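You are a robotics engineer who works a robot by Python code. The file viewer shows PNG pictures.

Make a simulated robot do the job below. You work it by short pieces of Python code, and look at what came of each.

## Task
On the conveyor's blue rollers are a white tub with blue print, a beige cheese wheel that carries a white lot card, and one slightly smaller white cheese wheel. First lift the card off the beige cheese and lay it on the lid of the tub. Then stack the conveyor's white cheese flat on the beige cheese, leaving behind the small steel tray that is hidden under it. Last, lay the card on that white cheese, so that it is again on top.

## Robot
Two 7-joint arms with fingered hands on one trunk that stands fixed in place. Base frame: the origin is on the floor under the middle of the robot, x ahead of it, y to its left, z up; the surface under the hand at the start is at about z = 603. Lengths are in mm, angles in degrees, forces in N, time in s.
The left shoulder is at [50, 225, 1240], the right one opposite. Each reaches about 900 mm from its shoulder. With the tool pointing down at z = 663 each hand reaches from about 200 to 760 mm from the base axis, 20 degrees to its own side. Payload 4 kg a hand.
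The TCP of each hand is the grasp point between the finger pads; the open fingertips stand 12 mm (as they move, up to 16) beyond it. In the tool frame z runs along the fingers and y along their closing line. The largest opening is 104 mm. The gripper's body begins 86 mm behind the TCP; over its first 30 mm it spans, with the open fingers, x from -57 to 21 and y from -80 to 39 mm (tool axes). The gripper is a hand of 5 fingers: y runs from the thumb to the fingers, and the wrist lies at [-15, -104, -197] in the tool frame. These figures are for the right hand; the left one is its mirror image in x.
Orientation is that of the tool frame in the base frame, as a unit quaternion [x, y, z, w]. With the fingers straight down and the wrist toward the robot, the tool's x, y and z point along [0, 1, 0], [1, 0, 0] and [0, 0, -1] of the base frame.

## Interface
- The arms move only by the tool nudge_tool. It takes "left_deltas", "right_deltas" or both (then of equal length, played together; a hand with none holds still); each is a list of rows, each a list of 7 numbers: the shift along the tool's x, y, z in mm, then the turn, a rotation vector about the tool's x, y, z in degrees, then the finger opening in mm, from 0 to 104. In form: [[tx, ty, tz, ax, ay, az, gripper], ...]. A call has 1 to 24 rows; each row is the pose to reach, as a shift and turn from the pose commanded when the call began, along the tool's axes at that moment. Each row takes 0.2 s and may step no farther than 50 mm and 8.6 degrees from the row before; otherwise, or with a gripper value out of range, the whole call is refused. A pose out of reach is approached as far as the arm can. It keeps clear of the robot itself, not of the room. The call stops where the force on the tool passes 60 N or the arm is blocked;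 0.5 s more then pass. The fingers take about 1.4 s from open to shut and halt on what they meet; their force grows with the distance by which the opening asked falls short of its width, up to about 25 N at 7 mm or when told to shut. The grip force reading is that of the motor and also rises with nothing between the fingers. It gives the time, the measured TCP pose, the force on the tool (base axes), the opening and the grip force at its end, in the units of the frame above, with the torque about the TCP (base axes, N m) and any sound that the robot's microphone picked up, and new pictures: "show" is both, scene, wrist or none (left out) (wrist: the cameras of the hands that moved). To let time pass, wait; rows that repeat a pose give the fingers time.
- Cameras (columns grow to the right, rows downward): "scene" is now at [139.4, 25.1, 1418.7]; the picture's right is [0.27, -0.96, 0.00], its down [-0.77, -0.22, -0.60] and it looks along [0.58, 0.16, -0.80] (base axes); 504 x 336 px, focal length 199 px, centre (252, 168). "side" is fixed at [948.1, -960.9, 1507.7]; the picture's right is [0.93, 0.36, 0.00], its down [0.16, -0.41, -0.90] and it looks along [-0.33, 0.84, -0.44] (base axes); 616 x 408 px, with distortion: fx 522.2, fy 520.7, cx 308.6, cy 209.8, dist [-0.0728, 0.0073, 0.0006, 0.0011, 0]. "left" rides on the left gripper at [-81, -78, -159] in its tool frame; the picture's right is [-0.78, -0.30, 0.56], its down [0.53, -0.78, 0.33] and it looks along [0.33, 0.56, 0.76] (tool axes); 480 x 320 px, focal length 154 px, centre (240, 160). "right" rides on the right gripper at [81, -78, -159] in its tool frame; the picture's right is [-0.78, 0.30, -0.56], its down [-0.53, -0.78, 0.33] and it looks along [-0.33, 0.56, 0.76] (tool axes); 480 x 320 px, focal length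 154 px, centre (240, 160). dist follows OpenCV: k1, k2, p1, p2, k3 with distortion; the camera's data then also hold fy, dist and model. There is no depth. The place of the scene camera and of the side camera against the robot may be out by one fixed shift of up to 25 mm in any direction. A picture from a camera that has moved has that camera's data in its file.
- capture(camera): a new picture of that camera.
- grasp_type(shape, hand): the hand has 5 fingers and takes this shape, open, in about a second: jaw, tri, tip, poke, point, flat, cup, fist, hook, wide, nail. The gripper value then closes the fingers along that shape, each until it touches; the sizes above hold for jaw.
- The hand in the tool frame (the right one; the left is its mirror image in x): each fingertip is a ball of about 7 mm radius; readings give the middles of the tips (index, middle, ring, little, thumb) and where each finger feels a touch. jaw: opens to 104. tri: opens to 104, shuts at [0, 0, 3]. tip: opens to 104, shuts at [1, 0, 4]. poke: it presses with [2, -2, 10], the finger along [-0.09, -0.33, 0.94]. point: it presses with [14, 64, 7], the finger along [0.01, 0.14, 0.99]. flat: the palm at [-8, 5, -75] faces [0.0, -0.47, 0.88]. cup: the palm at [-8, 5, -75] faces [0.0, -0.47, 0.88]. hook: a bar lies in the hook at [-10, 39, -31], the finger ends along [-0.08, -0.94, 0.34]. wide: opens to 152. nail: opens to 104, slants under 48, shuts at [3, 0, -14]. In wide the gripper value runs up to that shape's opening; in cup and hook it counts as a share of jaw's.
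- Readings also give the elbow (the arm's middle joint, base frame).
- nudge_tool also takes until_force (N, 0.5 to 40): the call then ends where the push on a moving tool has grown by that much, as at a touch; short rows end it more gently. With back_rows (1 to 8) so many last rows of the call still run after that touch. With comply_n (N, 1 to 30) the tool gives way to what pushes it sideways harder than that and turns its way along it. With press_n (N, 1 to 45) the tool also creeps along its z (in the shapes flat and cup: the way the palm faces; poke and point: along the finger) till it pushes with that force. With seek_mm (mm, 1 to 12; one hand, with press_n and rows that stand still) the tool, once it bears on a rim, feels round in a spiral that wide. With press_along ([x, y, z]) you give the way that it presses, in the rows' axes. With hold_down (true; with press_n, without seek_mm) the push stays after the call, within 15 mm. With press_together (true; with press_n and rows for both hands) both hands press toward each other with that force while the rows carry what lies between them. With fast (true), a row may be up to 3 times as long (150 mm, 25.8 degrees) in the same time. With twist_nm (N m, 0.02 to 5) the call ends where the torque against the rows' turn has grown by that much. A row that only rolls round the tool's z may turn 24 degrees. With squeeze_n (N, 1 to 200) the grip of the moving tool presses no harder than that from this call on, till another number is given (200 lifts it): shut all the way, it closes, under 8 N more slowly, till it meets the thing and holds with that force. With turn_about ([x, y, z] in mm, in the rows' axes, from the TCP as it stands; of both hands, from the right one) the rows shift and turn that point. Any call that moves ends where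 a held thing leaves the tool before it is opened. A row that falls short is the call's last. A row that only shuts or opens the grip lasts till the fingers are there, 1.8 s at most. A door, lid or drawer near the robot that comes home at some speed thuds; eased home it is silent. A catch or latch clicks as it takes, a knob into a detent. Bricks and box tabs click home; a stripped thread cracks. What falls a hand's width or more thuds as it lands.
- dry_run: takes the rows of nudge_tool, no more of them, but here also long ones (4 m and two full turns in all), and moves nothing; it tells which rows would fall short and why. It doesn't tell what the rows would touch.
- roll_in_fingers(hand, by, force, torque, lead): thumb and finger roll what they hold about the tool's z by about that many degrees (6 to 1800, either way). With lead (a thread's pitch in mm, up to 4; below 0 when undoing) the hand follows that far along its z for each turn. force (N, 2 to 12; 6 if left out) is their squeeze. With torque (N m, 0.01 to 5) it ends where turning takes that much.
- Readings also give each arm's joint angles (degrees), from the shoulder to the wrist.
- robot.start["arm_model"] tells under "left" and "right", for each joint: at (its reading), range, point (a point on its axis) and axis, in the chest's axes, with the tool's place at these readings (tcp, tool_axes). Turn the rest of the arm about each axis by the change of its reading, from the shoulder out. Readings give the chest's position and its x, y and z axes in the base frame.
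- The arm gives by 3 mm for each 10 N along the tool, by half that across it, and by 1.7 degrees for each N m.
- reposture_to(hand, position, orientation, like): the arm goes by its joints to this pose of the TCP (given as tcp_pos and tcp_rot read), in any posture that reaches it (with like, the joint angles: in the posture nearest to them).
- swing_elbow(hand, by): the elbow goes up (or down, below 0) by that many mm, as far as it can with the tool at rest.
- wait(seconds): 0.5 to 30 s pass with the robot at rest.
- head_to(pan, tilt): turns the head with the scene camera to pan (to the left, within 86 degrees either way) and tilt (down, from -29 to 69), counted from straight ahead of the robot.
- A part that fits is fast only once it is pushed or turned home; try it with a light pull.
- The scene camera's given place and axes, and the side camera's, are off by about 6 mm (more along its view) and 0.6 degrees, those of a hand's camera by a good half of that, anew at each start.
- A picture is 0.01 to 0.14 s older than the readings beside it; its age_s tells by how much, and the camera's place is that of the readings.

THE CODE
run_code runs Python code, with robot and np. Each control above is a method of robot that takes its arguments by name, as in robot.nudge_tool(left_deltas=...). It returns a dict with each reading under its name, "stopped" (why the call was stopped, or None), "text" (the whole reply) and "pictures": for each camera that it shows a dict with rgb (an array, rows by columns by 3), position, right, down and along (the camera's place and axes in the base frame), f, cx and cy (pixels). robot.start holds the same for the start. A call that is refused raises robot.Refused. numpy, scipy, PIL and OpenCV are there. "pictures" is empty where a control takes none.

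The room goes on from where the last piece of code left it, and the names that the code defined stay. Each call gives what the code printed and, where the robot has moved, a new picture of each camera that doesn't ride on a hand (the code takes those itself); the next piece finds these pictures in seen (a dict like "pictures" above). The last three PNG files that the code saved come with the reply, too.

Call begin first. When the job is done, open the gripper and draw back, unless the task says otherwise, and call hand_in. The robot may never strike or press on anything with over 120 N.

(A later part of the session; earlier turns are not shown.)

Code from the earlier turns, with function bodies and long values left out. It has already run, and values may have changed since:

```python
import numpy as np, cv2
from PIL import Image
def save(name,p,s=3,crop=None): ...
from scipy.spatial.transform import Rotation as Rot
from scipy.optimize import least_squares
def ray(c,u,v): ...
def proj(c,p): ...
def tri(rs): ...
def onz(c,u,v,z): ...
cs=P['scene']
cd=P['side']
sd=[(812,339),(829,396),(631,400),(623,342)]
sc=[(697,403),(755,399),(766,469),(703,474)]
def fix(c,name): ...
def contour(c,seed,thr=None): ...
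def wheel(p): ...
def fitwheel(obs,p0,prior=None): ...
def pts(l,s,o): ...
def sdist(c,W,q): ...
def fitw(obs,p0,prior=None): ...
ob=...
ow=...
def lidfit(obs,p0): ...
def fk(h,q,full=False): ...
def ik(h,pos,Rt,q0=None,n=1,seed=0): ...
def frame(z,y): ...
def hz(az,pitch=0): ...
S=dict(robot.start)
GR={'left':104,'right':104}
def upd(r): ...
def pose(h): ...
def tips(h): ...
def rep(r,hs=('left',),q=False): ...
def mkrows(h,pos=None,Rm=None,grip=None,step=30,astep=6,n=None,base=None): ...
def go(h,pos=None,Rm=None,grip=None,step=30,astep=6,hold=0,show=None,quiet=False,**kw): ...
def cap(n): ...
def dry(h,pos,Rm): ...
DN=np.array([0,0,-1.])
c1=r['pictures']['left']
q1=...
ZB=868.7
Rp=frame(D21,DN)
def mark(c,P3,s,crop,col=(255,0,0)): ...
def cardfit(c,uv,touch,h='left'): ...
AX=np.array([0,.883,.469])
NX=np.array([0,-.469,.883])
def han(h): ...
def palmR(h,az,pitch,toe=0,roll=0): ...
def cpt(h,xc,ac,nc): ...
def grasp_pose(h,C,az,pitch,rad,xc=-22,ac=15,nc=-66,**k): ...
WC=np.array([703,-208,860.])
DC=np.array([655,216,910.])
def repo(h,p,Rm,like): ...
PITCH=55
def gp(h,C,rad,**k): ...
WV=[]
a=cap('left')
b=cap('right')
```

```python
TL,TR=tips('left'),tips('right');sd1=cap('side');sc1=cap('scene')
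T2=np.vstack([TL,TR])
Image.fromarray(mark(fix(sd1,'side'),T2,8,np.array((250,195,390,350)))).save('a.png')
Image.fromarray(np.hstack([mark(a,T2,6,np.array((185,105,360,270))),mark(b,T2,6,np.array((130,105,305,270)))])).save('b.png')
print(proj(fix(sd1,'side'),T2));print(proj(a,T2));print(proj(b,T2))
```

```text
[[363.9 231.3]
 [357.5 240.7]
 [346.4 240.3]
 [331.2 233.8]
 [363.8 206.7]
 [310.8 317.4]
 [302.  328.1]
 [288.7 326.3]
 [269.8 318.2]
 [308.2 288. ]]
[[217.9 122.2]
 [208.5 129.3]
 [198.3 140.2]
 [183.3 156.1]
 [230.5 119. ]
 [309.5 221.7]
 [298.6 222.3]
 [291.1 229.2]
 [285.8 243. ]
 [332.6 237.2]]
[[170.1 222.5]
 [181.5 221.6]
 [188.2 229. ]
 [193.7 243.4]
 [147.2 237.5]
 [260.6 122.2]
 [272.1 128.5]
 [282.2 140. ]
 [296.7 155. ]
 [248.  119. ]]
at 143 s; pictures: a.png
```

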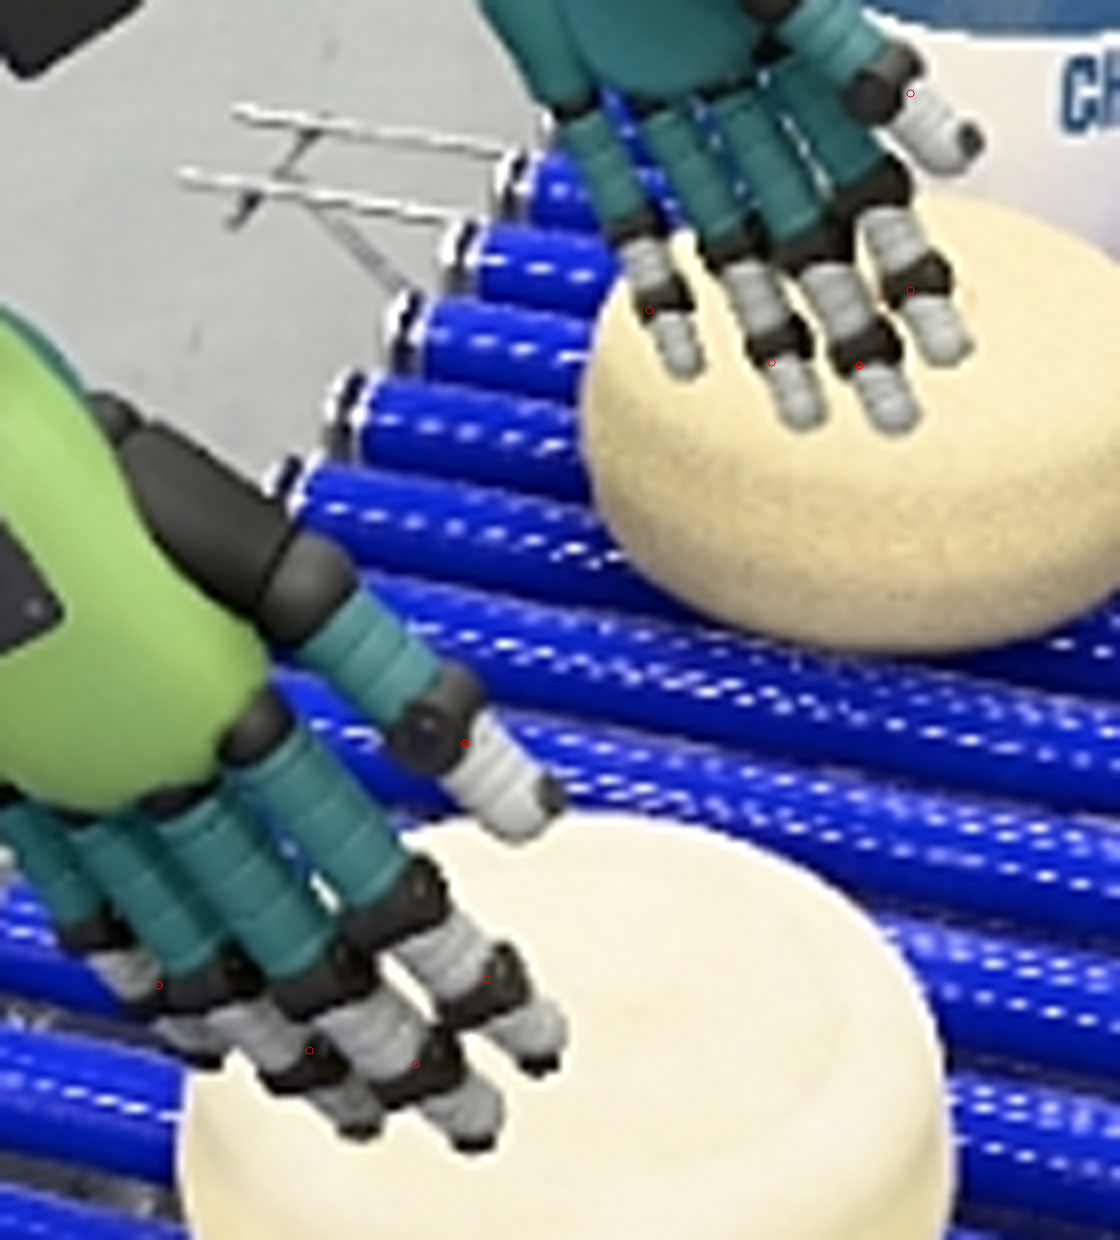

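```python
def adj(c,x):
    c=dict(c);Rr=Rot.from_rotvec(np.radians(x[3:])).as_matrix()
    c['position']=np.array(c['position'])+x[:3]
    for k in('right','down','along'): c[k]=Rr@np.array(c[k])
    return c
tp_side=pts([(945,342),(893,410),(802,408),(682,358),(946,146),(538,1030),(470,1112),(352,1102),(195,1038),(523,808)],8,(250,195))
CT=np.array([[697.5,277,ZB],[727.8,206.3,ZB],[610.5,156.8,ZB],[580.3,227.3,ZB]])
cardside=pts(sd,4,(180,140));cardscene=pts(sc,3,(0,0))
s=least_squares(lambda x:np.r_[(proj(adj(cd,x),np.vstack([T2,CT]))-np.vstack([tp_side,cardside])).ravel(),x[:3]/25,x[3:]/.8],np.zeros(6));XS=s.x;print(XS,np.abs(s.fun).max(),np.abs(s.fun).mean())
s=least_squares(lambda x:np.r_[(proj(adj(cs,x),CT)-cardscene).ravel()*2,(x[:3]-XS[:3])/8,x[3:]/.6],np.zeros(6));XC=s.x;print(XC,np.abs(s.fun).max())
cdf,csf=adj(cd,XS),adj(cs,XC)
qa=pts([(690,445),(750,462),(783,510),(790,565),(765,622),(720,655),(680,663),(625,647),(592,608)],3,(0,0))-[.9,-.6]
qb=pts([(750,433),(700,455),(668,495),(660,545),(680,600),(725,638),(775,651),(825,640),(858,610)],3,(0,0))
ow2=[(cdf,ow[0][1]),(csf,ow[1][1]),(a,qa),(b,qb)]
pw,e=fitw(ow2,[703,-208,900,92,80,20,25]);print(pw,e)
pw2,e=fitw(ow2[:1]+ow2[2:],[703,-208,900,92,80,20,25]);print(pw2,e)
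pb2,e=fitw([(cdf,ob[0][1]),(csf,ob[1][1]),(c1,q1-[.9,-.6])],[655,216,868,99,85,25,30],lambda p:[(p[2]-868)]);print(pb2,e)
zb=pw[2]-pw[4]
for u,v in [(172,745),(600,865)]: print(onz(cdf,260+u/8,280+v/8,zb))
zr=pb2[2]-pb2[4];print(zr,onz(cdf,260+180/8,280+880/8,zr),onz(cdf,260+600/8,280+980/8,zr))
Image.fromarray(np.hstack([mark(a,T2,6,np.array((185,105,360,270))),mark(b,T2,6,np.array((130,105,305,270)))])).save('d.png')
```

```text
[12.5  9.2  3.   0.3 -0.1  0. ] 1.4218017304473847 0.3686984593845649
[10.  10.8  4.6  0.1 -0.2  0.4] 0.7335911117562546
[ 698.3 -210.4  905.6   93.6   87.6   23.    51.8] 0.8472623752694883
[ 698.4 -213.5  914.    93.5   99.6   36.    51.5] 0.8517159488228754
[654.  217.  868.1  99.4  85.1  27.9  33.9] 0.3650369447392076
[ 648.7 -282.9  818. ]
[ 753.5 -282.5  818. ]
782.9755243336139 [ 652.8 -289.5  783. ] [ 754.5 -282.8  783. ]
at 143 s; pictures: none, as the robot has not moved
```

```python
WC=np.array([698.,-211,853.]);ROLL=8
def gp(h,C,rad): return grasp_pose(h,C,0,PITCH,rad,xc=-33,ac=74,nc=-59,roll=ROLL)
def go2(PL,PR,step=20,astep=5,hold=0,n=None,show=None,**kw):
    nl=len(mkrows('left',*PL,None,step,astep));nr=len(mkrows('right',*PR,None,step,astep));n=n or max(nl,nr)
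    L_=mkrows('left',*PL,n=n);R_=mkrows('right',*PR,n=n)
    L_+=[L_[-1]]*hold;R_+=[R_[-1]]*hold
    if show: kw['show']=show
    r=upd(robot.nudge_tool(left_deltas=L_,right_deltas=R_,**kw));rep(r,('left','right'));return r
r=go2(gp('left',WC+[0,0,60],122),gp('right',WC+[0,0,60],122),step=15)
r=go2(gp('left',WC,115),gp('right',WC,115),step=5,until_force=4,show='wrist')
print(tips('left'));print(tips('right'))
a=r['pictures']['left'];b=r['pictures']['right']
save('e.png',np.hstack([a['rgb'][80:290,160:380],b['rgb'][80:290,100:320]]),4);save('f.png',cap('side'),6,(230,250,410,408))
```

```text
t 144.0 stopped: None
  left pos [680.6, -136.1, 999.6] F [-0.1, 0.9, 0.3] M [0.02, 0.04, -0.01] open 95.8 gf 0.1 
  right pos [682.2, -286.6, 1000.1] F [0.4, -0.5, -0.8] M [-0.02, 0.03, 0.0] open 95.8 gf 0.2 
t 147.0 stopped: None
  left pos [682.5, -142.5, 939.3] F [0.5, 0.1, 1.2] M [-0.02, -0.02, 0.0] open 95.8 gf 0.1 
  right pos [681.3, -277.6, 940.0] F [-0.1, 0.8, -0.6] M [-0.02, 0.0, 0.01] open 95.8 gf 0.1 
[[733.5 -82.7 877.3]
 [721.6 -87.  854.1]
 [698.8 -88.3 851.1]
 [665.9 -86.5 858.9]
 [730.5 -74.1 929.5]]
[[ 733.6 -335.4  878.5]
 [ 720.  -334.4  855.8]
 [ 696.9 -331.9  851.5]
 [ 665.3 -334.1  858.9]
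 [ 730.3 -344.4  931.6]]
at 147 s; pictures: scene, side, e.png, f.png
```

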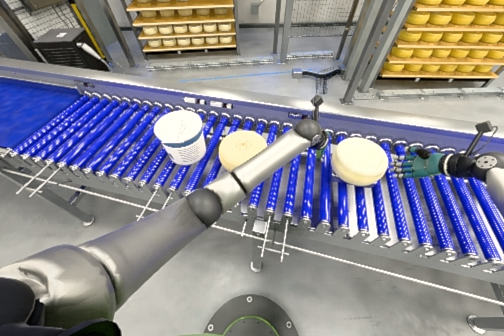

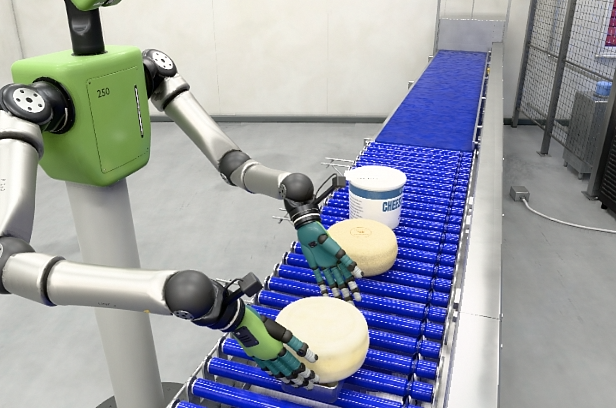

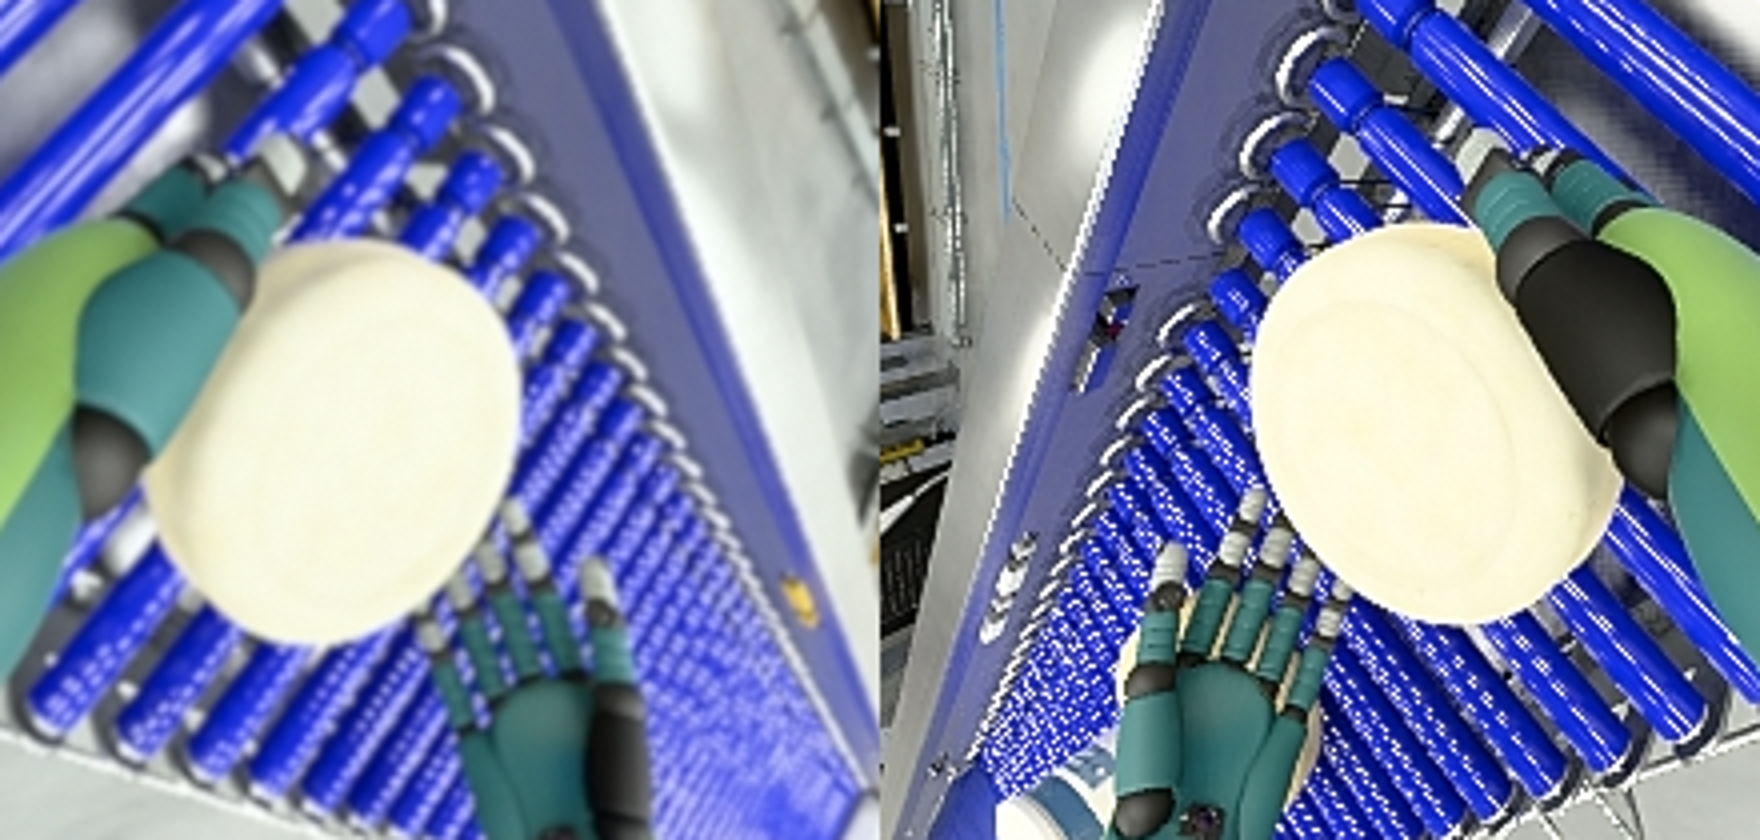

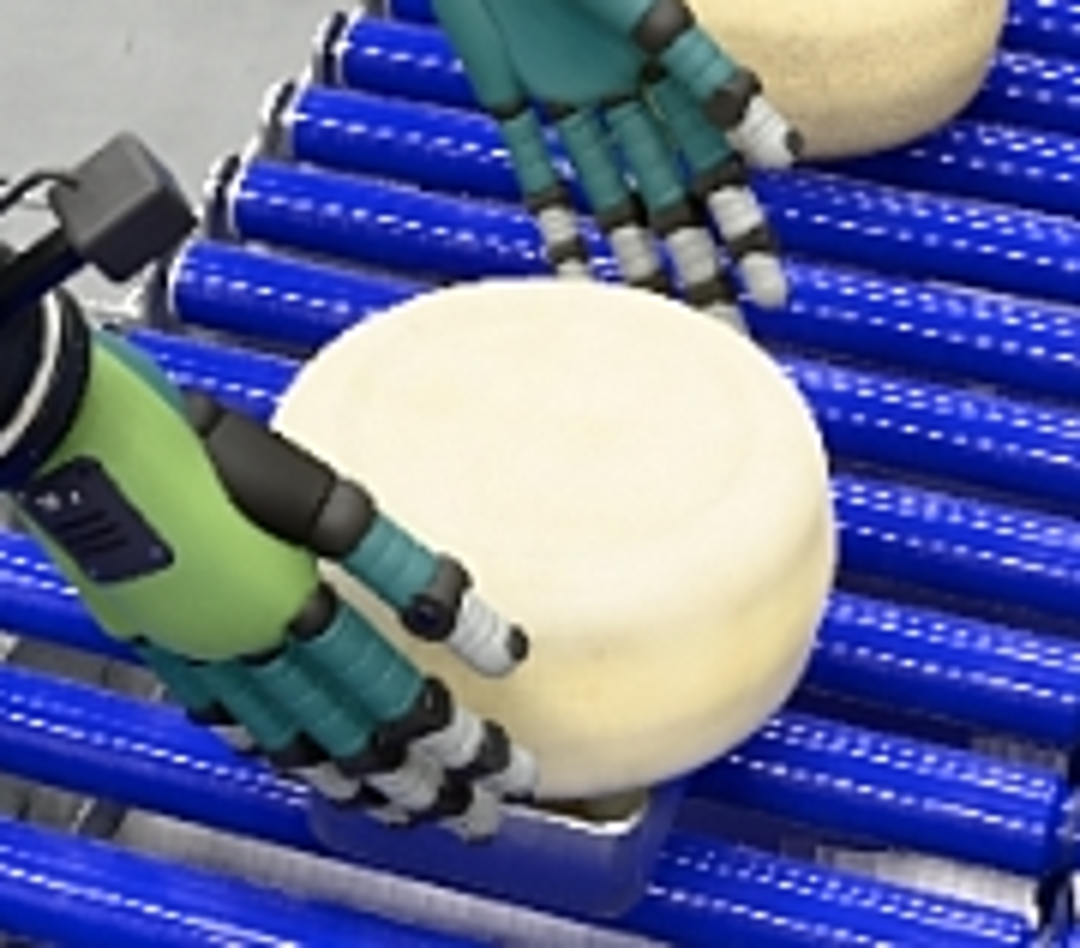

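```python
qa2=pts([(345,238),(420,252),(490,305),(522,400),(505,500),(455,570),(390,625),(310,648),(230,622),(170,550),(148,490)],4,(160,80))-[.9,-.6]
qb2=pts([(1420-880,223),(1340-880,242),(1275-880,300),(1251-880,385),(1270-880,480),(1330-880,565),(1400-880,610),(1475-880,626),(1560-880,590),(1615-880,505)],4,(100,80))
pw,e=fitw(ow2+[(a,qa2),(b,qb2)],[698,-211,903,93,83,20,30],lambda p:[(p[2]-p[4]-819)*.5]);print(pw,e)
print(fitw([(a,qa2),ow2[2]],pw,lambda p:list((p[2:]-pw[2:])*2)));print(fitw([(b,qb2),ow2[3]],pw,lambda p:list((p[2:]-pw[2:])*2)))
```

```text
[ 696.8 -213.1  906.6   93.2   87.5   26.2   43.2] 1.0123167967715927
(array([ 694.7, -215.9,  906.7,   93.6,   87.5,   26.2,   43.2]), np.float64(0.37001649122899094))
(array([ 696.4, -215.4,  906.4,   92.9,   87.5,   26.3,   43.2]), np.float64(0.48528391685220496))
at 147 s; pictures: none, as the robot has not moved
```

```python
WC=np.array([696.,-214,855.])
def gp(h,C,rad): return grasp_pose(h,C,0,PITCH,rad,xc=-22,ac=79,nc=-59.5,roll=ROLL,toe=-4)
r=go2(gp('left',WC,106),gp('right',WC,106),step=4,astep=1,until_force=3)
print(tips('left'));print(tips('right'))
```

```text
t 148.5 stopped: None
  left pos [673.0, -157.4, 941.8] F [-0.2, 0.2, 0.9] M [-0.01, 0.01, 0.01] open 95.8 gf 0.2 
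  right pos [673.0, -269.4, 940.2] F [-1.0, 0.1, 0.3] M [0.0, -0.04, -0.01] open 95.8 gf 0.1 
[[ 719.7  -94.1  879.8]
 [ 708.1  -99.2  856.7]
 [ 685.4 -102.1  853.7]
 [ 652.5 -102.5  861.6]
 [ 716.2  -85.9  932.1]]
[[ 721.4 -330.5  878.7]
 [ 708.1 -328.3  855.9]
 [ 685.3 -324.   851.4]
 [ 653.6 -324.   858.5]
 [ 717.  -339.6  931.6]]
at 149 s; pictures: scene, side
```

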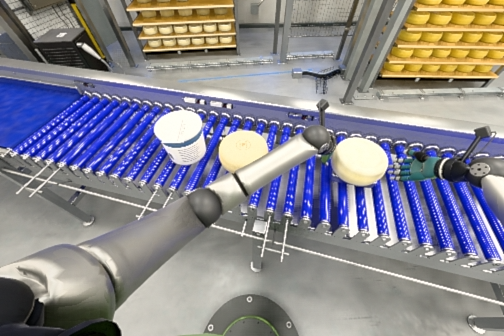

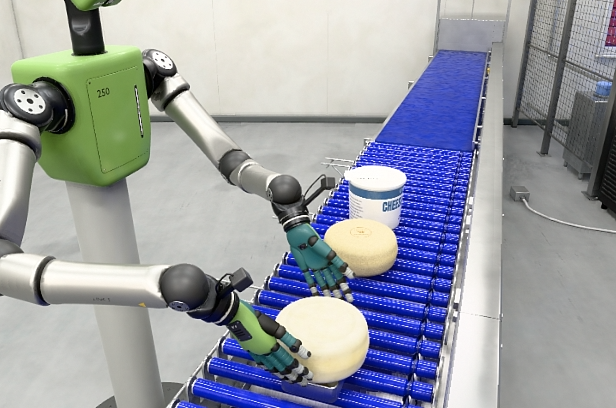

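```python
def gp(h,C,rad): return grasp_pose(h,C,0,PITCH,rad,xc=-22,ac=79,nc=-59.5,roll=ROLL,toe=5 if h=='right' else 4)
r=go2(gp('left',WC,103),gp('right',WC,103),step=4,astep=1.5,until_force=3)
print(tips('left'));print(tips('right'))
r=go2(gp('left',WC,88),gp('right',WC,88),step=1,until_force=2.5)
print(tips('left'));print(tips('right'))
```

```text
t 150.4 stopped: None
  left pos [666.1, -157.2, 939.5] F [-0.7, 0.2, 0.3] M [-0.02, 0.03, -0.02] open 95.8 gf 0.1 
  right pos [665.7, -273.1, 939.5] F [0.3, -0.8, -1.2] M [0.01, 0.0, 0.0] open 95.8 gf 0.1 
[[ 721.2 -101.2  877.4]
 [ 709.  -104.6  854.3]
 [ 686.1 -104.2  851.4]
 [ 653.5 -100.   859.2]
 [ 718.9  -92.5  929.7]]
[[ 722.9 -325.6  877.6]
 [ 709.2 -325.7  854.9]
 [ 686.  -325.1  850.6]
 [ 654.7 -330.2  857.9]
 [ 720.3 -335.4  930.6]]
t 154.3 stopped: None
  left pos [666.5, -173.0, 939.3] F [-1.0, 1.5, -0.4] M [0.09, 0.05, 0.07] open 95.8 gf 0.1 
  right pos [664.3, -257.1, 940.5] F [0.4, -1.1, -0.3] M [-0.05, -0.02, -0.02] open 95.8 gf 0.0 
   left_touch [None, [11.7, 105.1, -15.4], None, None, None]
   right_touch [None, [-12.1, 103.8, -15.4], None, None, None]
[[ 721.4 -116.7  877.3]
 [ 710.1 -117.4  854.4]
 [ 686.6 -117.4  850.4]
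 [ 653.7 -115.7  859.2]
 [ 719.2 -108.1  929.6]]
[[ 721.3 -310.5  879.2]
 [ 708.2 -311.   855.6]
 [ 684.4 -310.2  852.2]
 [ 653.1 -315.   859.5]
 [ 718.7 -319.7  932.3]]
at 154 s; pictures: scene, side
```

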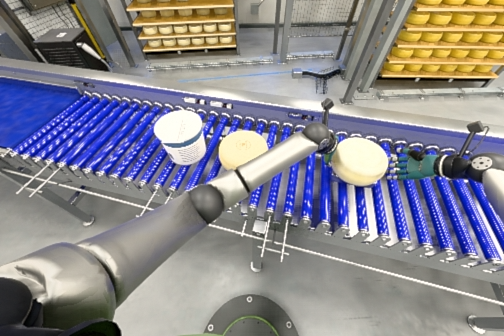

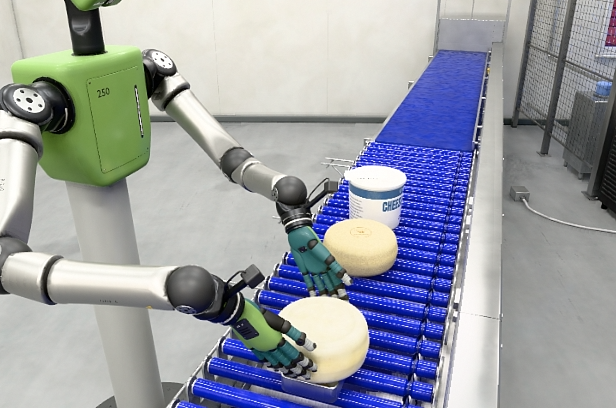

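```python
def state():
    for h in('left','right'):
        p,Rm=pose(h);t=S.get(h+'_touch')
        print(h,'han',han(h)[:4]);print('   tips',tips(h)[:4].round(0).tolist(),'n',(Rm@NX).round(3).tolist())
def carry(d,n,press,hold=0,mid=None,**kw):
    rows={}
    for h in('left','right'):
        p,Rm=pose(h);v=Rm.T@np.array(d,float)
        rr_=[[*map(float,v*k/n),0,0,0,float(GR[h])] for k in range(1,n+1)];rows[h+'_deltas']=rr_+[rr_[-1]]*hold
    if press:
        p,Rm=pose('right');m=(tips('left')[1:3].mean(0)+tips('right')[1:3].mean(0))/2
        kw.update(press_n=press,press_together=True,turn_about=list(map(float,Rm.T@(m-p))))
    r=upd(robot.nudge_tool(**rows,**kw));rep(r,('left','right'));return r
r=carry([0,0,0],10,12);state();print(r['text'][-400:])
```

```text
t 156.8 stopped: None
  left pos [666.9, -179.1, 936.0] F [-0.3, 12.6, -0.6] M [1.04, -0.05, 0.43] open 95.8 gf 0.1 
  right pos [665.3, -250.7, 939.3] F [0.1, -11.4, -0.1] M [-0.88, 0.03, -0.42] open 95.8 gf 0.1 
   left_touch [[-10.3, 92.9, -18.7], [10.4, 104.6, -17.4], [31.6, 97.0, -19.6], None, None]
   right_touch [[10.6, 92.0, -20.2], [-10.8, 106.5, -16.8], [-31.7, 97.0, -20.3], None, None]
left han [[-12.0, 73.0, -67.0], [10.0, 85.0, -69.0], [33.0, 75.0, -68.0], [55.0, 49.0, -67.0]]
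   tips [[721.0, -120.0, 876.0], [710.0, -120.0, 854.0], [686.0, -120.0, 849.0], [653.0, -119.0, 858.0]] n [-0.052, -0.993, 0.1]
right han [[12.0, 73.0, -68.0], [-11.0, 86.0, -69.0], [-33.0, 75.0, -69.0], [-55.0, 50.0, -67.0]]
   tips [[721.0, -309.0, 879.0], [709.0, -309.0, 856.0], [685.0, -309.0, 852.0], [653.0, -311.0, 860.0]] n [-0.066, 0.992, 0.106]
, [-31.7, 97.0, -20.3], -, -]
right_joint angles: [43.6, 46.2, -41.8, 75.4, 86.6, -54.5, 86.5]
right_elbow: [232.7, -467.9, 1069.1]
left joints allow a turn about the tool's z of: [120.0, -60.0]
right joints allow a turn about the tool's z of: [70.0, -120.0]
chest position: [0.7, 0.1, 1239.9]
chest axes: [[1.0, 0.0, -0.0001], [0.0, 1.0, -0.0001], [0.0001, 0.0001, 1.0]]
head pan, tilt: [15.7, 52.9]
at 157 s; pictures: scene, side
```

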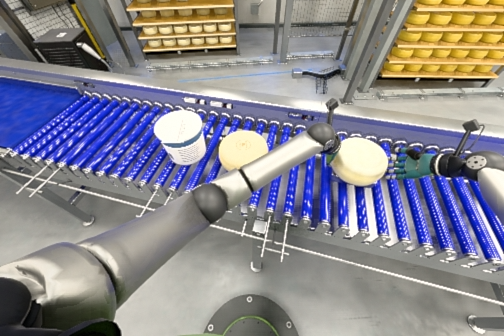

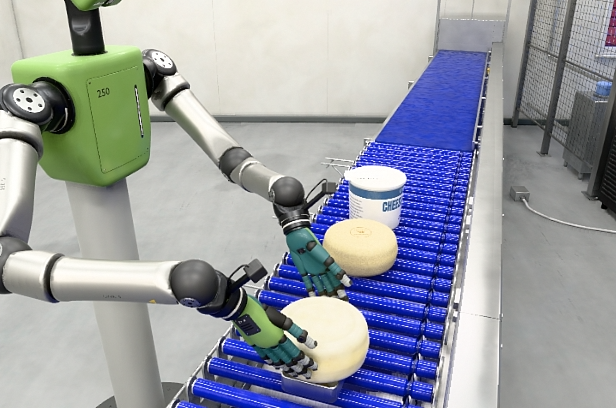

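```python
r=carry([0,0,0],10,28);state()
s0=cap('side')
r=carry([0,0,10],10,28,hold=3);state()
s1=cap('side')
save('g.png',np.hstack([s0['rgb'][270:408,250:390],s1['rgb'][270:408,250:390]]),6)
```

```text
t 159.3 stopped: None
  left pos [669.6, -186.2, 933.2] F [-1.4, 29.8, 1.5] M [2.42, 0.19, 1.11] open 95.8 gf 0.1 
  right pos [665.6, -244.0, 936.3] F [0.7, -28.5, -3.0] M [-2.08, 0.11, -0.99] open 95.8 gf 0.1 
   left_touch [[-11.1, 93.8, -20.7], [11.3, 105.9, -18.6], [31.9, 97.5, -22.1], None, None]
   right_touch [[11.4, 93.8, -21.5], [-10.7, 106.7, -17.9], [-32.7, 97.8, -21.1], None, None]
left han [[-12.0, 74.0, -67.0], [11.0, 85.0, -70.0], [34.0, 76.0, -70.0], [55.0, 49.0, -67.0]]
   tips [[722.0, -123.0, 876.0], [709.0, -120.0, 853.0], [685.0, -121.0, 848.0], [653.0, -123.0, 858.0]] n [-0.015, -0.998, 0.051]
right han [[12.0, 73.0, -69.0], [-10.0, 85.0, -70.0], [-33.0, 76.0, -69.0], [-55.0, 50.0, -67.0]]
   tips [[720.0, -308.0, 879.0], [708.0, -308.0, 856.0], [684.0, -307.0, 851.0], [652.0, -307.0, 860.0]] n [-0.039, 0.997, 0.059]
t 162.4 stopped: None
  left pos [668.2, -183.9, 936.8] F [0.4, 27.9, -11.4] M [1.64, 0.3, 0.87] open 95.8 gf 0.0 
  right pos [665.3, -247.5, 941.3] F [-0.1, -28.7, -9.8] M [-1.7, 0.37, -0.97] open 95.8 gf 0.1 
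   left_touch [[-10.9, 93.1, -18.6], [12.1, 104.4, -17.5], [33.1, 97.2, -19.7], None, None]
   right_touch [[10.6, 92.3, -19.4], [-10.2, 104.5, -17.4], [-31.8, 96.8, -19.8], None, None]
left han [[-12.0, 74.0, -66.0], [11.0, 85.0, -68.0], [34.0, 75.0, -67.0], [55.0, 49.0, -67.0]]
   tips [[720.0, -123.0, 877.0], [707.0, -122.0, 855.0], [683.0, -123.0, 851.0], [651.0, -122.0, 861.0]] n [-0.022, -0.997, 0.069]
right han [[12.0, 73.0, -66.0], [-11.0, 85.0, -67.0], [-33.0, 76.0, -67.0], [-55.0, 50.0, -67.0]]
   tips [[719.0, -307.0, 883.0], [706.0, -308.0, 860.0], [683.0, -309.0, 856.0], [650.0, -310.0, 865.0]] n [-0.04, 0.997, 0.068]
at 162 s; pictures: scene, side, g.png
```

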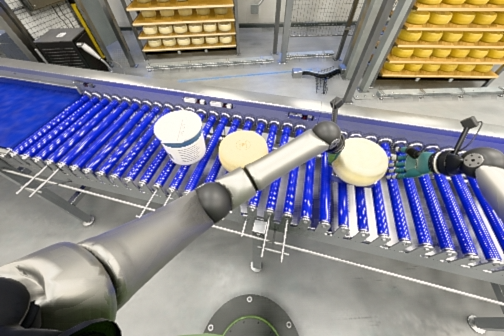

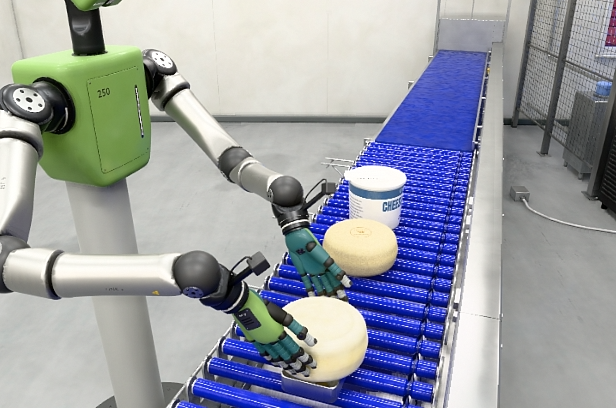

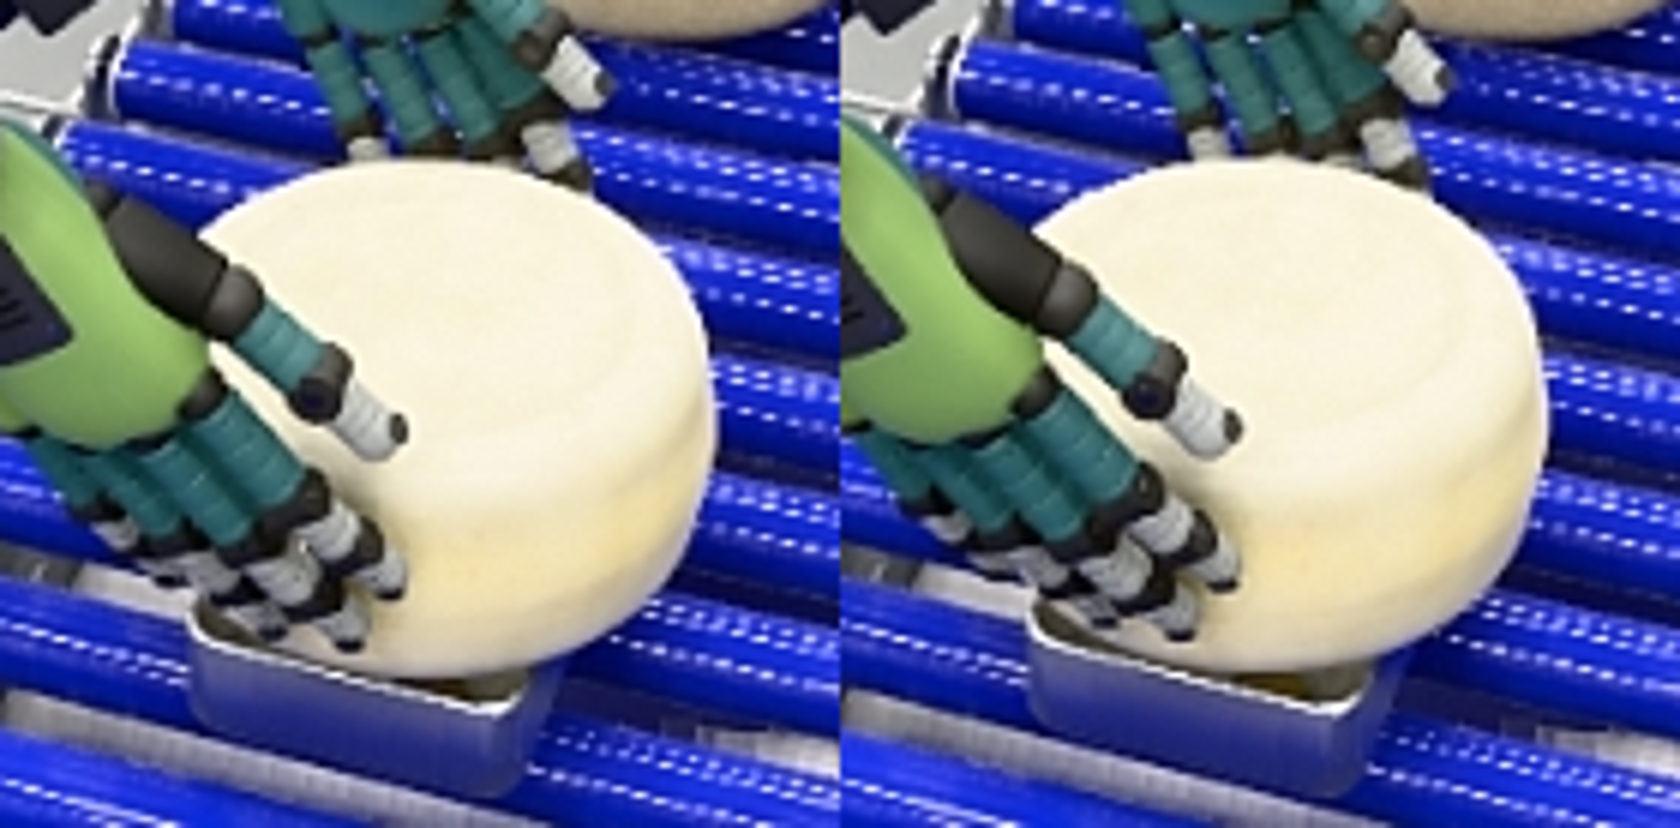

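```python
r=carry([0,0,12],6,31,hold=2);state()
s0=cap('side');l0=cap('right')
r=upd(robot.wait(seconds=3));rep(r,('left','right'));state()
s1=cap('side');l1_=cap('right')
save('h.png',np.hstack([s0['rgb'][270:408,250:390],s1['rgb'][270:408,250:390]]),6)
def shift(a,b,box):
    A=cv2.cvtColor(a['rgb'],cv2.COLOR_RGB2GRAY)[box[1]:box[3],box[0]:box[2]].astype(np.float32);B=cv2.cvtColor(b['rgb'],cv2.COLOR_RGB2GRAY)[box[1]:box[3],box[0]:box[2]].astype(np.float32)
    def edge(X): return (X>150).sum(0).mean()
    return edge(A),edge(B)
print(shift(s0,s1,(325,365,345,385)),shift(s0,s1,(335,290,355,310)))
```

```text
t 164.5 stopped: None
  left pos [669.4, -185.6, 947.4] F [-0.5, 30.4, -11.6] M [1.77, 0.32, 0.93] open 95.8 gf 0.0 
  right pos [665.8, -246.7, 952.7] F [-1.0, -30.9, -9.2] M [-1.88, 0.3, -1.02] open 0.0 gf 0.0 
   left_touch [[-11.7, 93.3, -20.2], [10.7, 106.1, -17.1], [31.7, 96.8, -20.4], None, None]
   right_touch [[10.4, 94.3, -20.3], [-11.2, 106.1, -17.8], [-31.7, 96.6, -21.1], None, None]
left han [[-12.0, 73.0, -67.0], [10.0, 85.0, -69.0], [31.0, 75.0, -68.0], [55.0, 49.0, -67.0]]
   tips [[721.0, -123.0, 889.0], [709.0, -122.0, 867.0], [686.0, -123.0, 863.0], [652.0, -123.0, 872.0]] n [-0.019, -0.998, 0.063]
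right han [[12.0, 73.0, -68.0], [-10.0, 86.0, -69.0], [-33.0, 75.0, -69.0], [-55.0, 50.0, -67.0]]
   tips [[719.0, -309.0, 894.0], [707.0, -309.0, 871.0], [681.0, -310.0, 868.0], [650.0, -310.0, 876.0]] n [-0.036, 0.997, 0.062]
t 167.5 stopped: None
  left pos [670.7, -185.4, 946.3] F [0.2, 31.5, -11.8] M [1.85, 0.32, 0.92] open 0.0 gf 0.0 
  right pos [665.9, -246.7, 952.6] F [-0.7, -32.1, -10.0] M [-1.99, 0.3, -1.01] open 0.0 gf 0.0 
   left_touch [[-10.9, 92.8, -19.0], [11.4, 104.9, -16.7], [32.3, 95.9, -21.3], None, None]
   right_touch [[10.7, 93.3, -19.6], [-10.8, 105.8, -16.9], [-32.6, 98.1, -20.3], None, None]
left han [[-12.0, 73.0, -66.0], [11.0, 85.0, -67.0], [33.0, 75.0, -67.0], [55.0, 49.0, -67.0]]
   tips [[722.0, -124.0, 888.0], [710.0, -124.0, 865.0], [686.0, -124.0, 862.0], [653.0, -123.0, 871.0]] n [-0.02, -0.998, 0.061]
right han [[12.0, 73.0, -68.0], [-10.0, 85.0, -69.0], [-33.0, 75.0, -67.0], [-55.0, 50.0, -67.0]]
   tips [[719.0, -309.0, 895.0], [706.0, -309.0, 873.0], [682.0, -308.0, 868.0], [651.0, -310.0, 877.0]] n [-0.035, 0.998, 0.058]
(np.float64(9.75), np.float64(9.75)) (np.float64(13.75), np.float64(13.8))
at 168 s; pictures: scene, side, h.png
```

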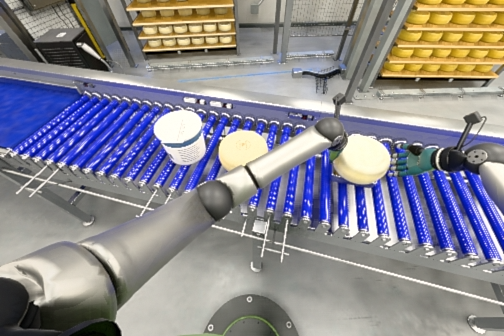

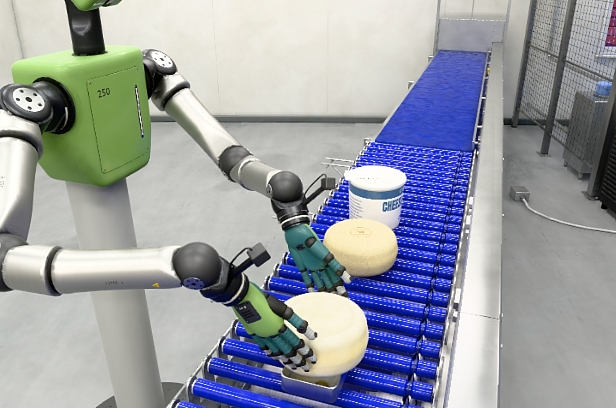

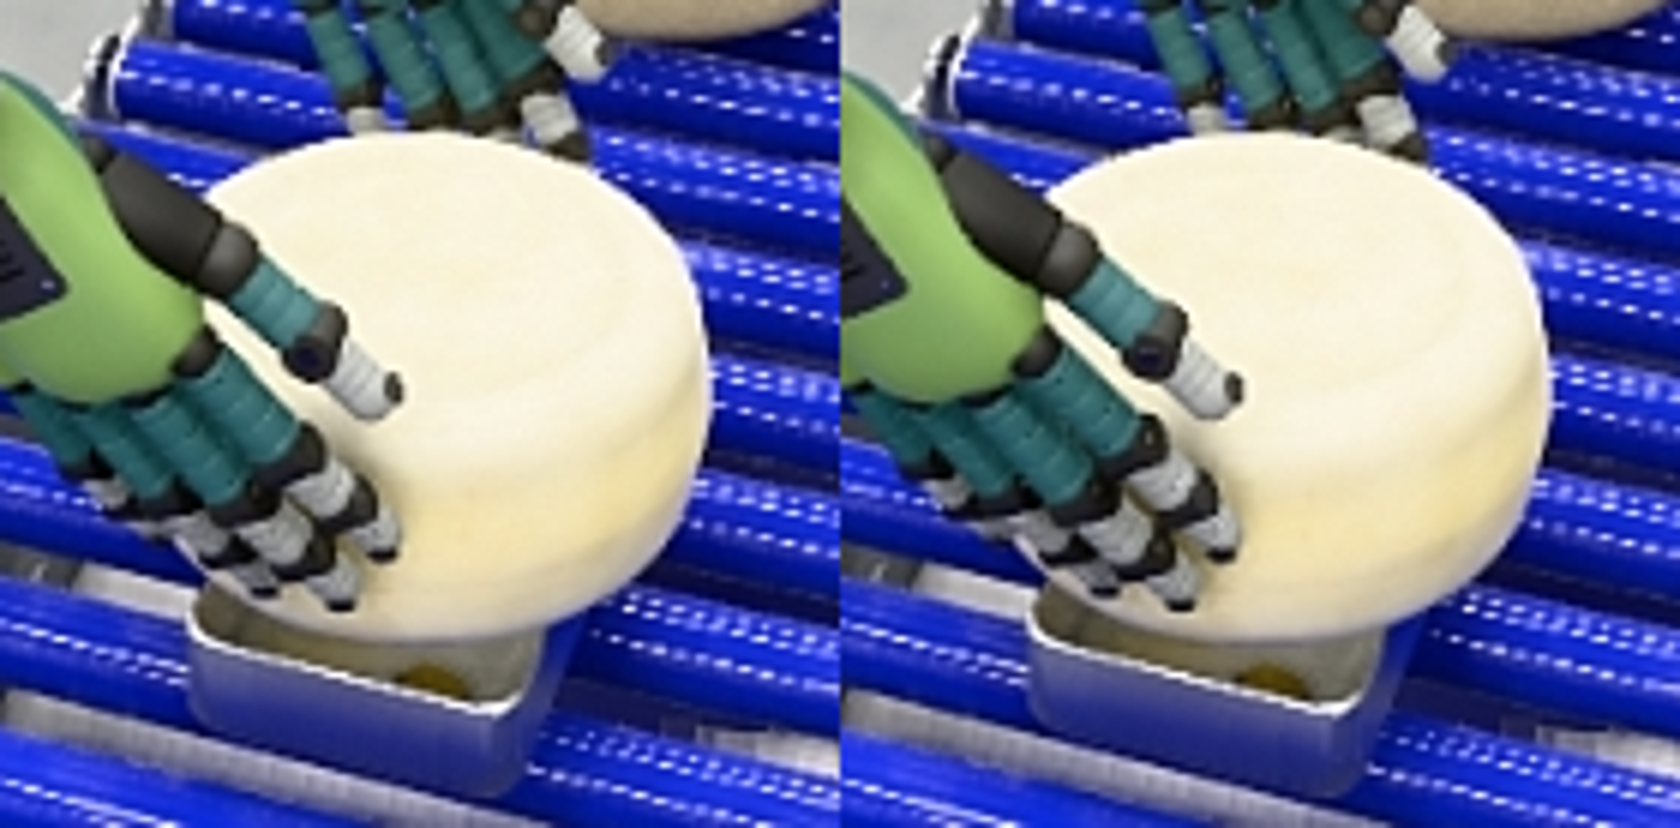

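```python
RC={h:gp(h,WC,90)[1] for h in('left','right')}
def grip_pts(): 
    return {h:pose(h)[0]+pose(h)[1]@cpt(h,-22,79,-61) for h in('left','right')}
def carry2(d,n,press=31,hold=0,level=True,want=(1.5,-2.0),**kw):
    g=grip_pts();diff=g['left']-g['right'];cor=np.array([want[0]-diff[0],0,want[1]-diff[2]]) if level else np.zeros(3)
    rows={}
    for h,s in(('left',.5),('right',-.5)):
        v=RC[h].T@(np.array(d,float)+s*cor*.8)
        ss=[(k/n) for k in range(1,n+1)]
        if n>=8: ss=[.5*x+.5*(.5-.5*np.cos(np.pi*x)) for x in ss]
        rr_=[[*map(float,v*x),0,0,0,float(GR[h])] for x in ss];rows[h+'_deltas']=rr_+[rr_[-1]]*hold
    if press:
        p,Rm=pose('right');m=(g['left']+g['right'])/2
        kw.update(press_n=press,press_together=True,turn_about=list(map(float,RC['right'].T@(m-p))))
    r=upd(robot.nudge_tool(**rows,**kw));rep(r,('left','right'))
    g=grip_pts();print('  mid',(g['left']+g['right'])/2,'diff',g['left']-g['right'],'q',S['left_joint angles'],S['right_joint angles']);return r
print(grip_pts())
r=carry2([0,0,60],14,hold=1)
save('i.png',cap('side'),6,(230,230,410,408))
```

```text
{'left': array([ 696.8, -129.8,  864.6]), 'right': array([ 693.3, -302.1,  871.3])}
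t 171.0 stopped: None
  left pos [670.0, -185.8, 1010.4] F [0.2, 31.5, -11.4] M [1.91, 0.31, 0.89] open 0.0 gf 0.1 
  right pos [666.7, -245.8, 1010.0] F [0.1, -31.2, -10.3] M [-1.9, 0.32, -0.99] open 96.0 gf 0.0 
   left_touch [None, [12.1, 105.2, -17.6], [33.1, 97.5, -21.0], None, None]
   right_touch [[10.5, 93.4, -19.5], [-11.1, 104.7, -17.6], [-32.5, 96.9, -20.2], None, None]
  mid [ 695.1 -215.7  928.6] diff [  2.1 170.9   0.2] q [53.6, -5.6, -45.0, 69.1, 31.8, -68.0, 130.2] [49.9, 48.7, -41.9, 82.5, 81.6, -61.8, 98.3]
at 171 s; pictures: scene, side, i.png
```

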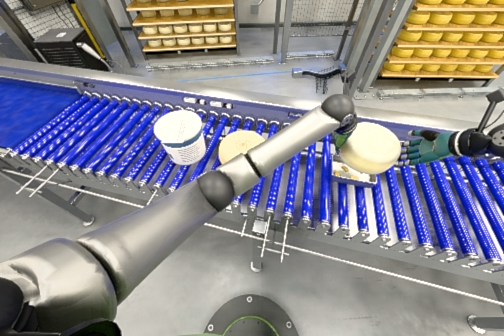

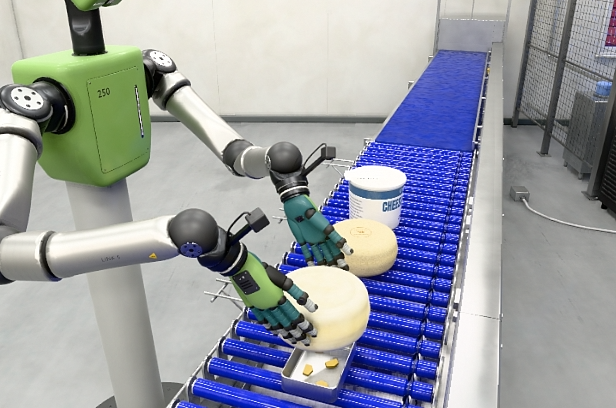

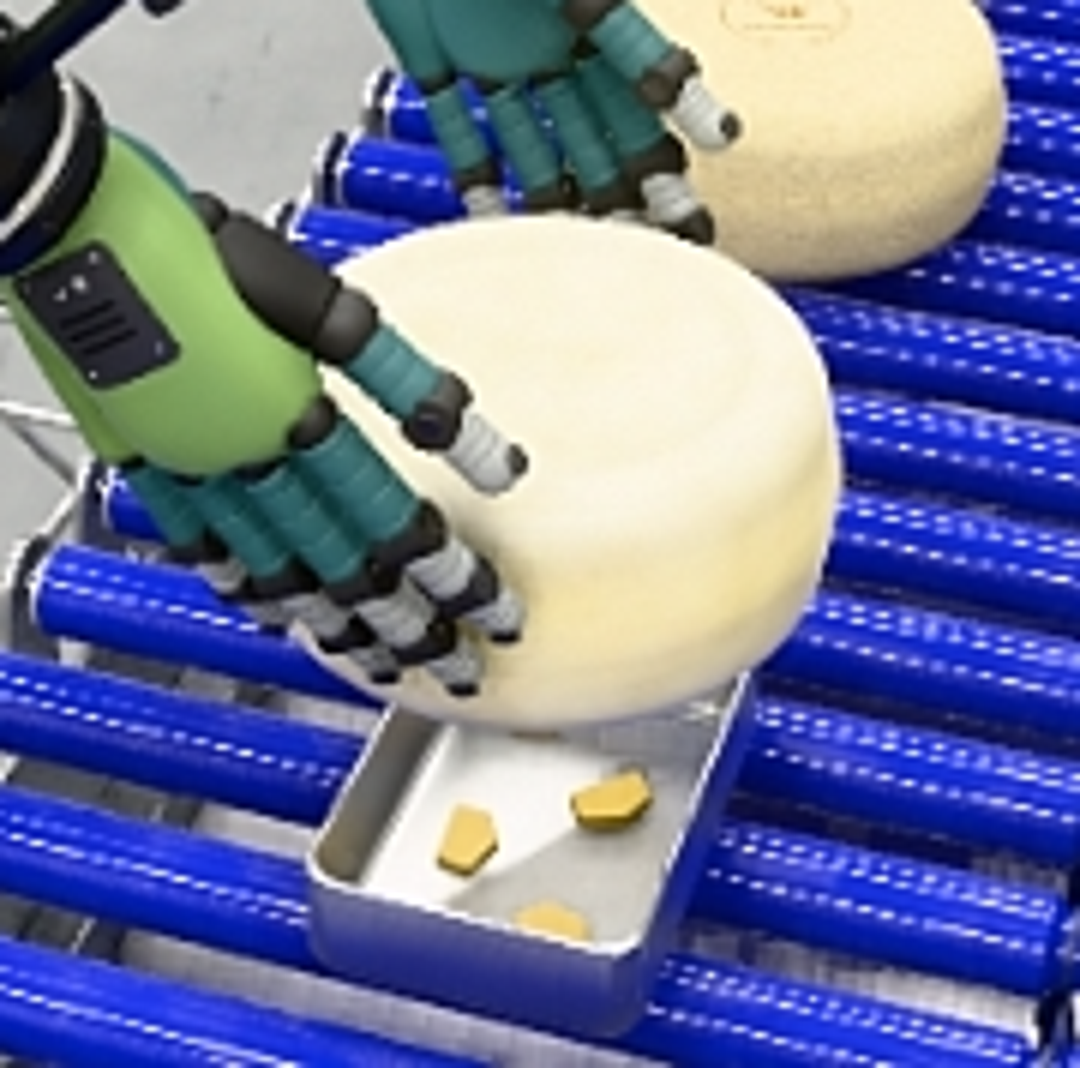

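```python
def midp(): g=grip_pts();return (g['left']+g['right'])/2
def ok():
    fl,fr=S['left_wrist_force'],S['right_wrist_force'];return fl[1]>24 and fr[1]<-24 and fl[2]+fr[2]<-18
for tgt_ in([680,-120,930],[665,-5,930]):
    r=carry2(np.array(tgt_)-midp(),18,hold=1)
    if r['stopped'] or not ok(): print('CHECK');break
save('j.png',cap('side'),6,(250,170,430,350))
```

```text
t 175.2 stopped: None
  left pos [653.1, -89.6, 1012.5] F [-0.9, 31.6, -11.0] M [1.94, 0.31, 0.93] open 0.0 gf 0.0 
  right pos [653.8, -149.4, 1010.7] F [1.4, -30.6, -11.4] M [-1.98, 0.31, -0.94] open 0.1 gf 0.0 
   left_touch [None, [11.2, 105.5, -17.0], [31.9, 96.2, -19.5], None, None]
   right_touch [None, [-10.6, 104.8, -17.7], [-31.6, 97.3, -20.5], None, None]
  mid [ 680.2 -119.3  930.1] diff [ -1.6 170.9   1.7] q [47.6, 6.3, -40.2, 84.9, 36.3, -73.8, 127.1] [50.5, 42.7, -45.7, 91.1, 70.3, -61.5, 113.7]
t 179.5 stopped: None
  left pos [636.6, 25.8, 1013.8] F [-0.3, 31.0, -9.9] M [1.9, 0.37, 0.9] open 0.0 gf 0.2 
  right pos [639.0, -34.5, 1011.1] F [0.2, -30.9, -11.4] M [-1.88, 0.31, -0.9] open 0.1 gf 0.0 
   left_touch [None, [10.9, 106.1, -16.7], [31.8, 95.7, -20.2], None, None]
   right_touch [[11.1, 92.6, -20.1], [-11.6, 105.5, -16.6], [-31.9, 95.3, -20.0], None, None]
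  mid [664.6  -4.3 930.8] diff [ -3.3 170.9   2.4] q [41.5, 19.6, -32.2, 95.4, 45.3, -76.4, 120.5] [51.9, 31.5, -50.2, 95.0, 56.8, -64.4, 128.3]
at 180 s; pictures: scene, side, j.png
```

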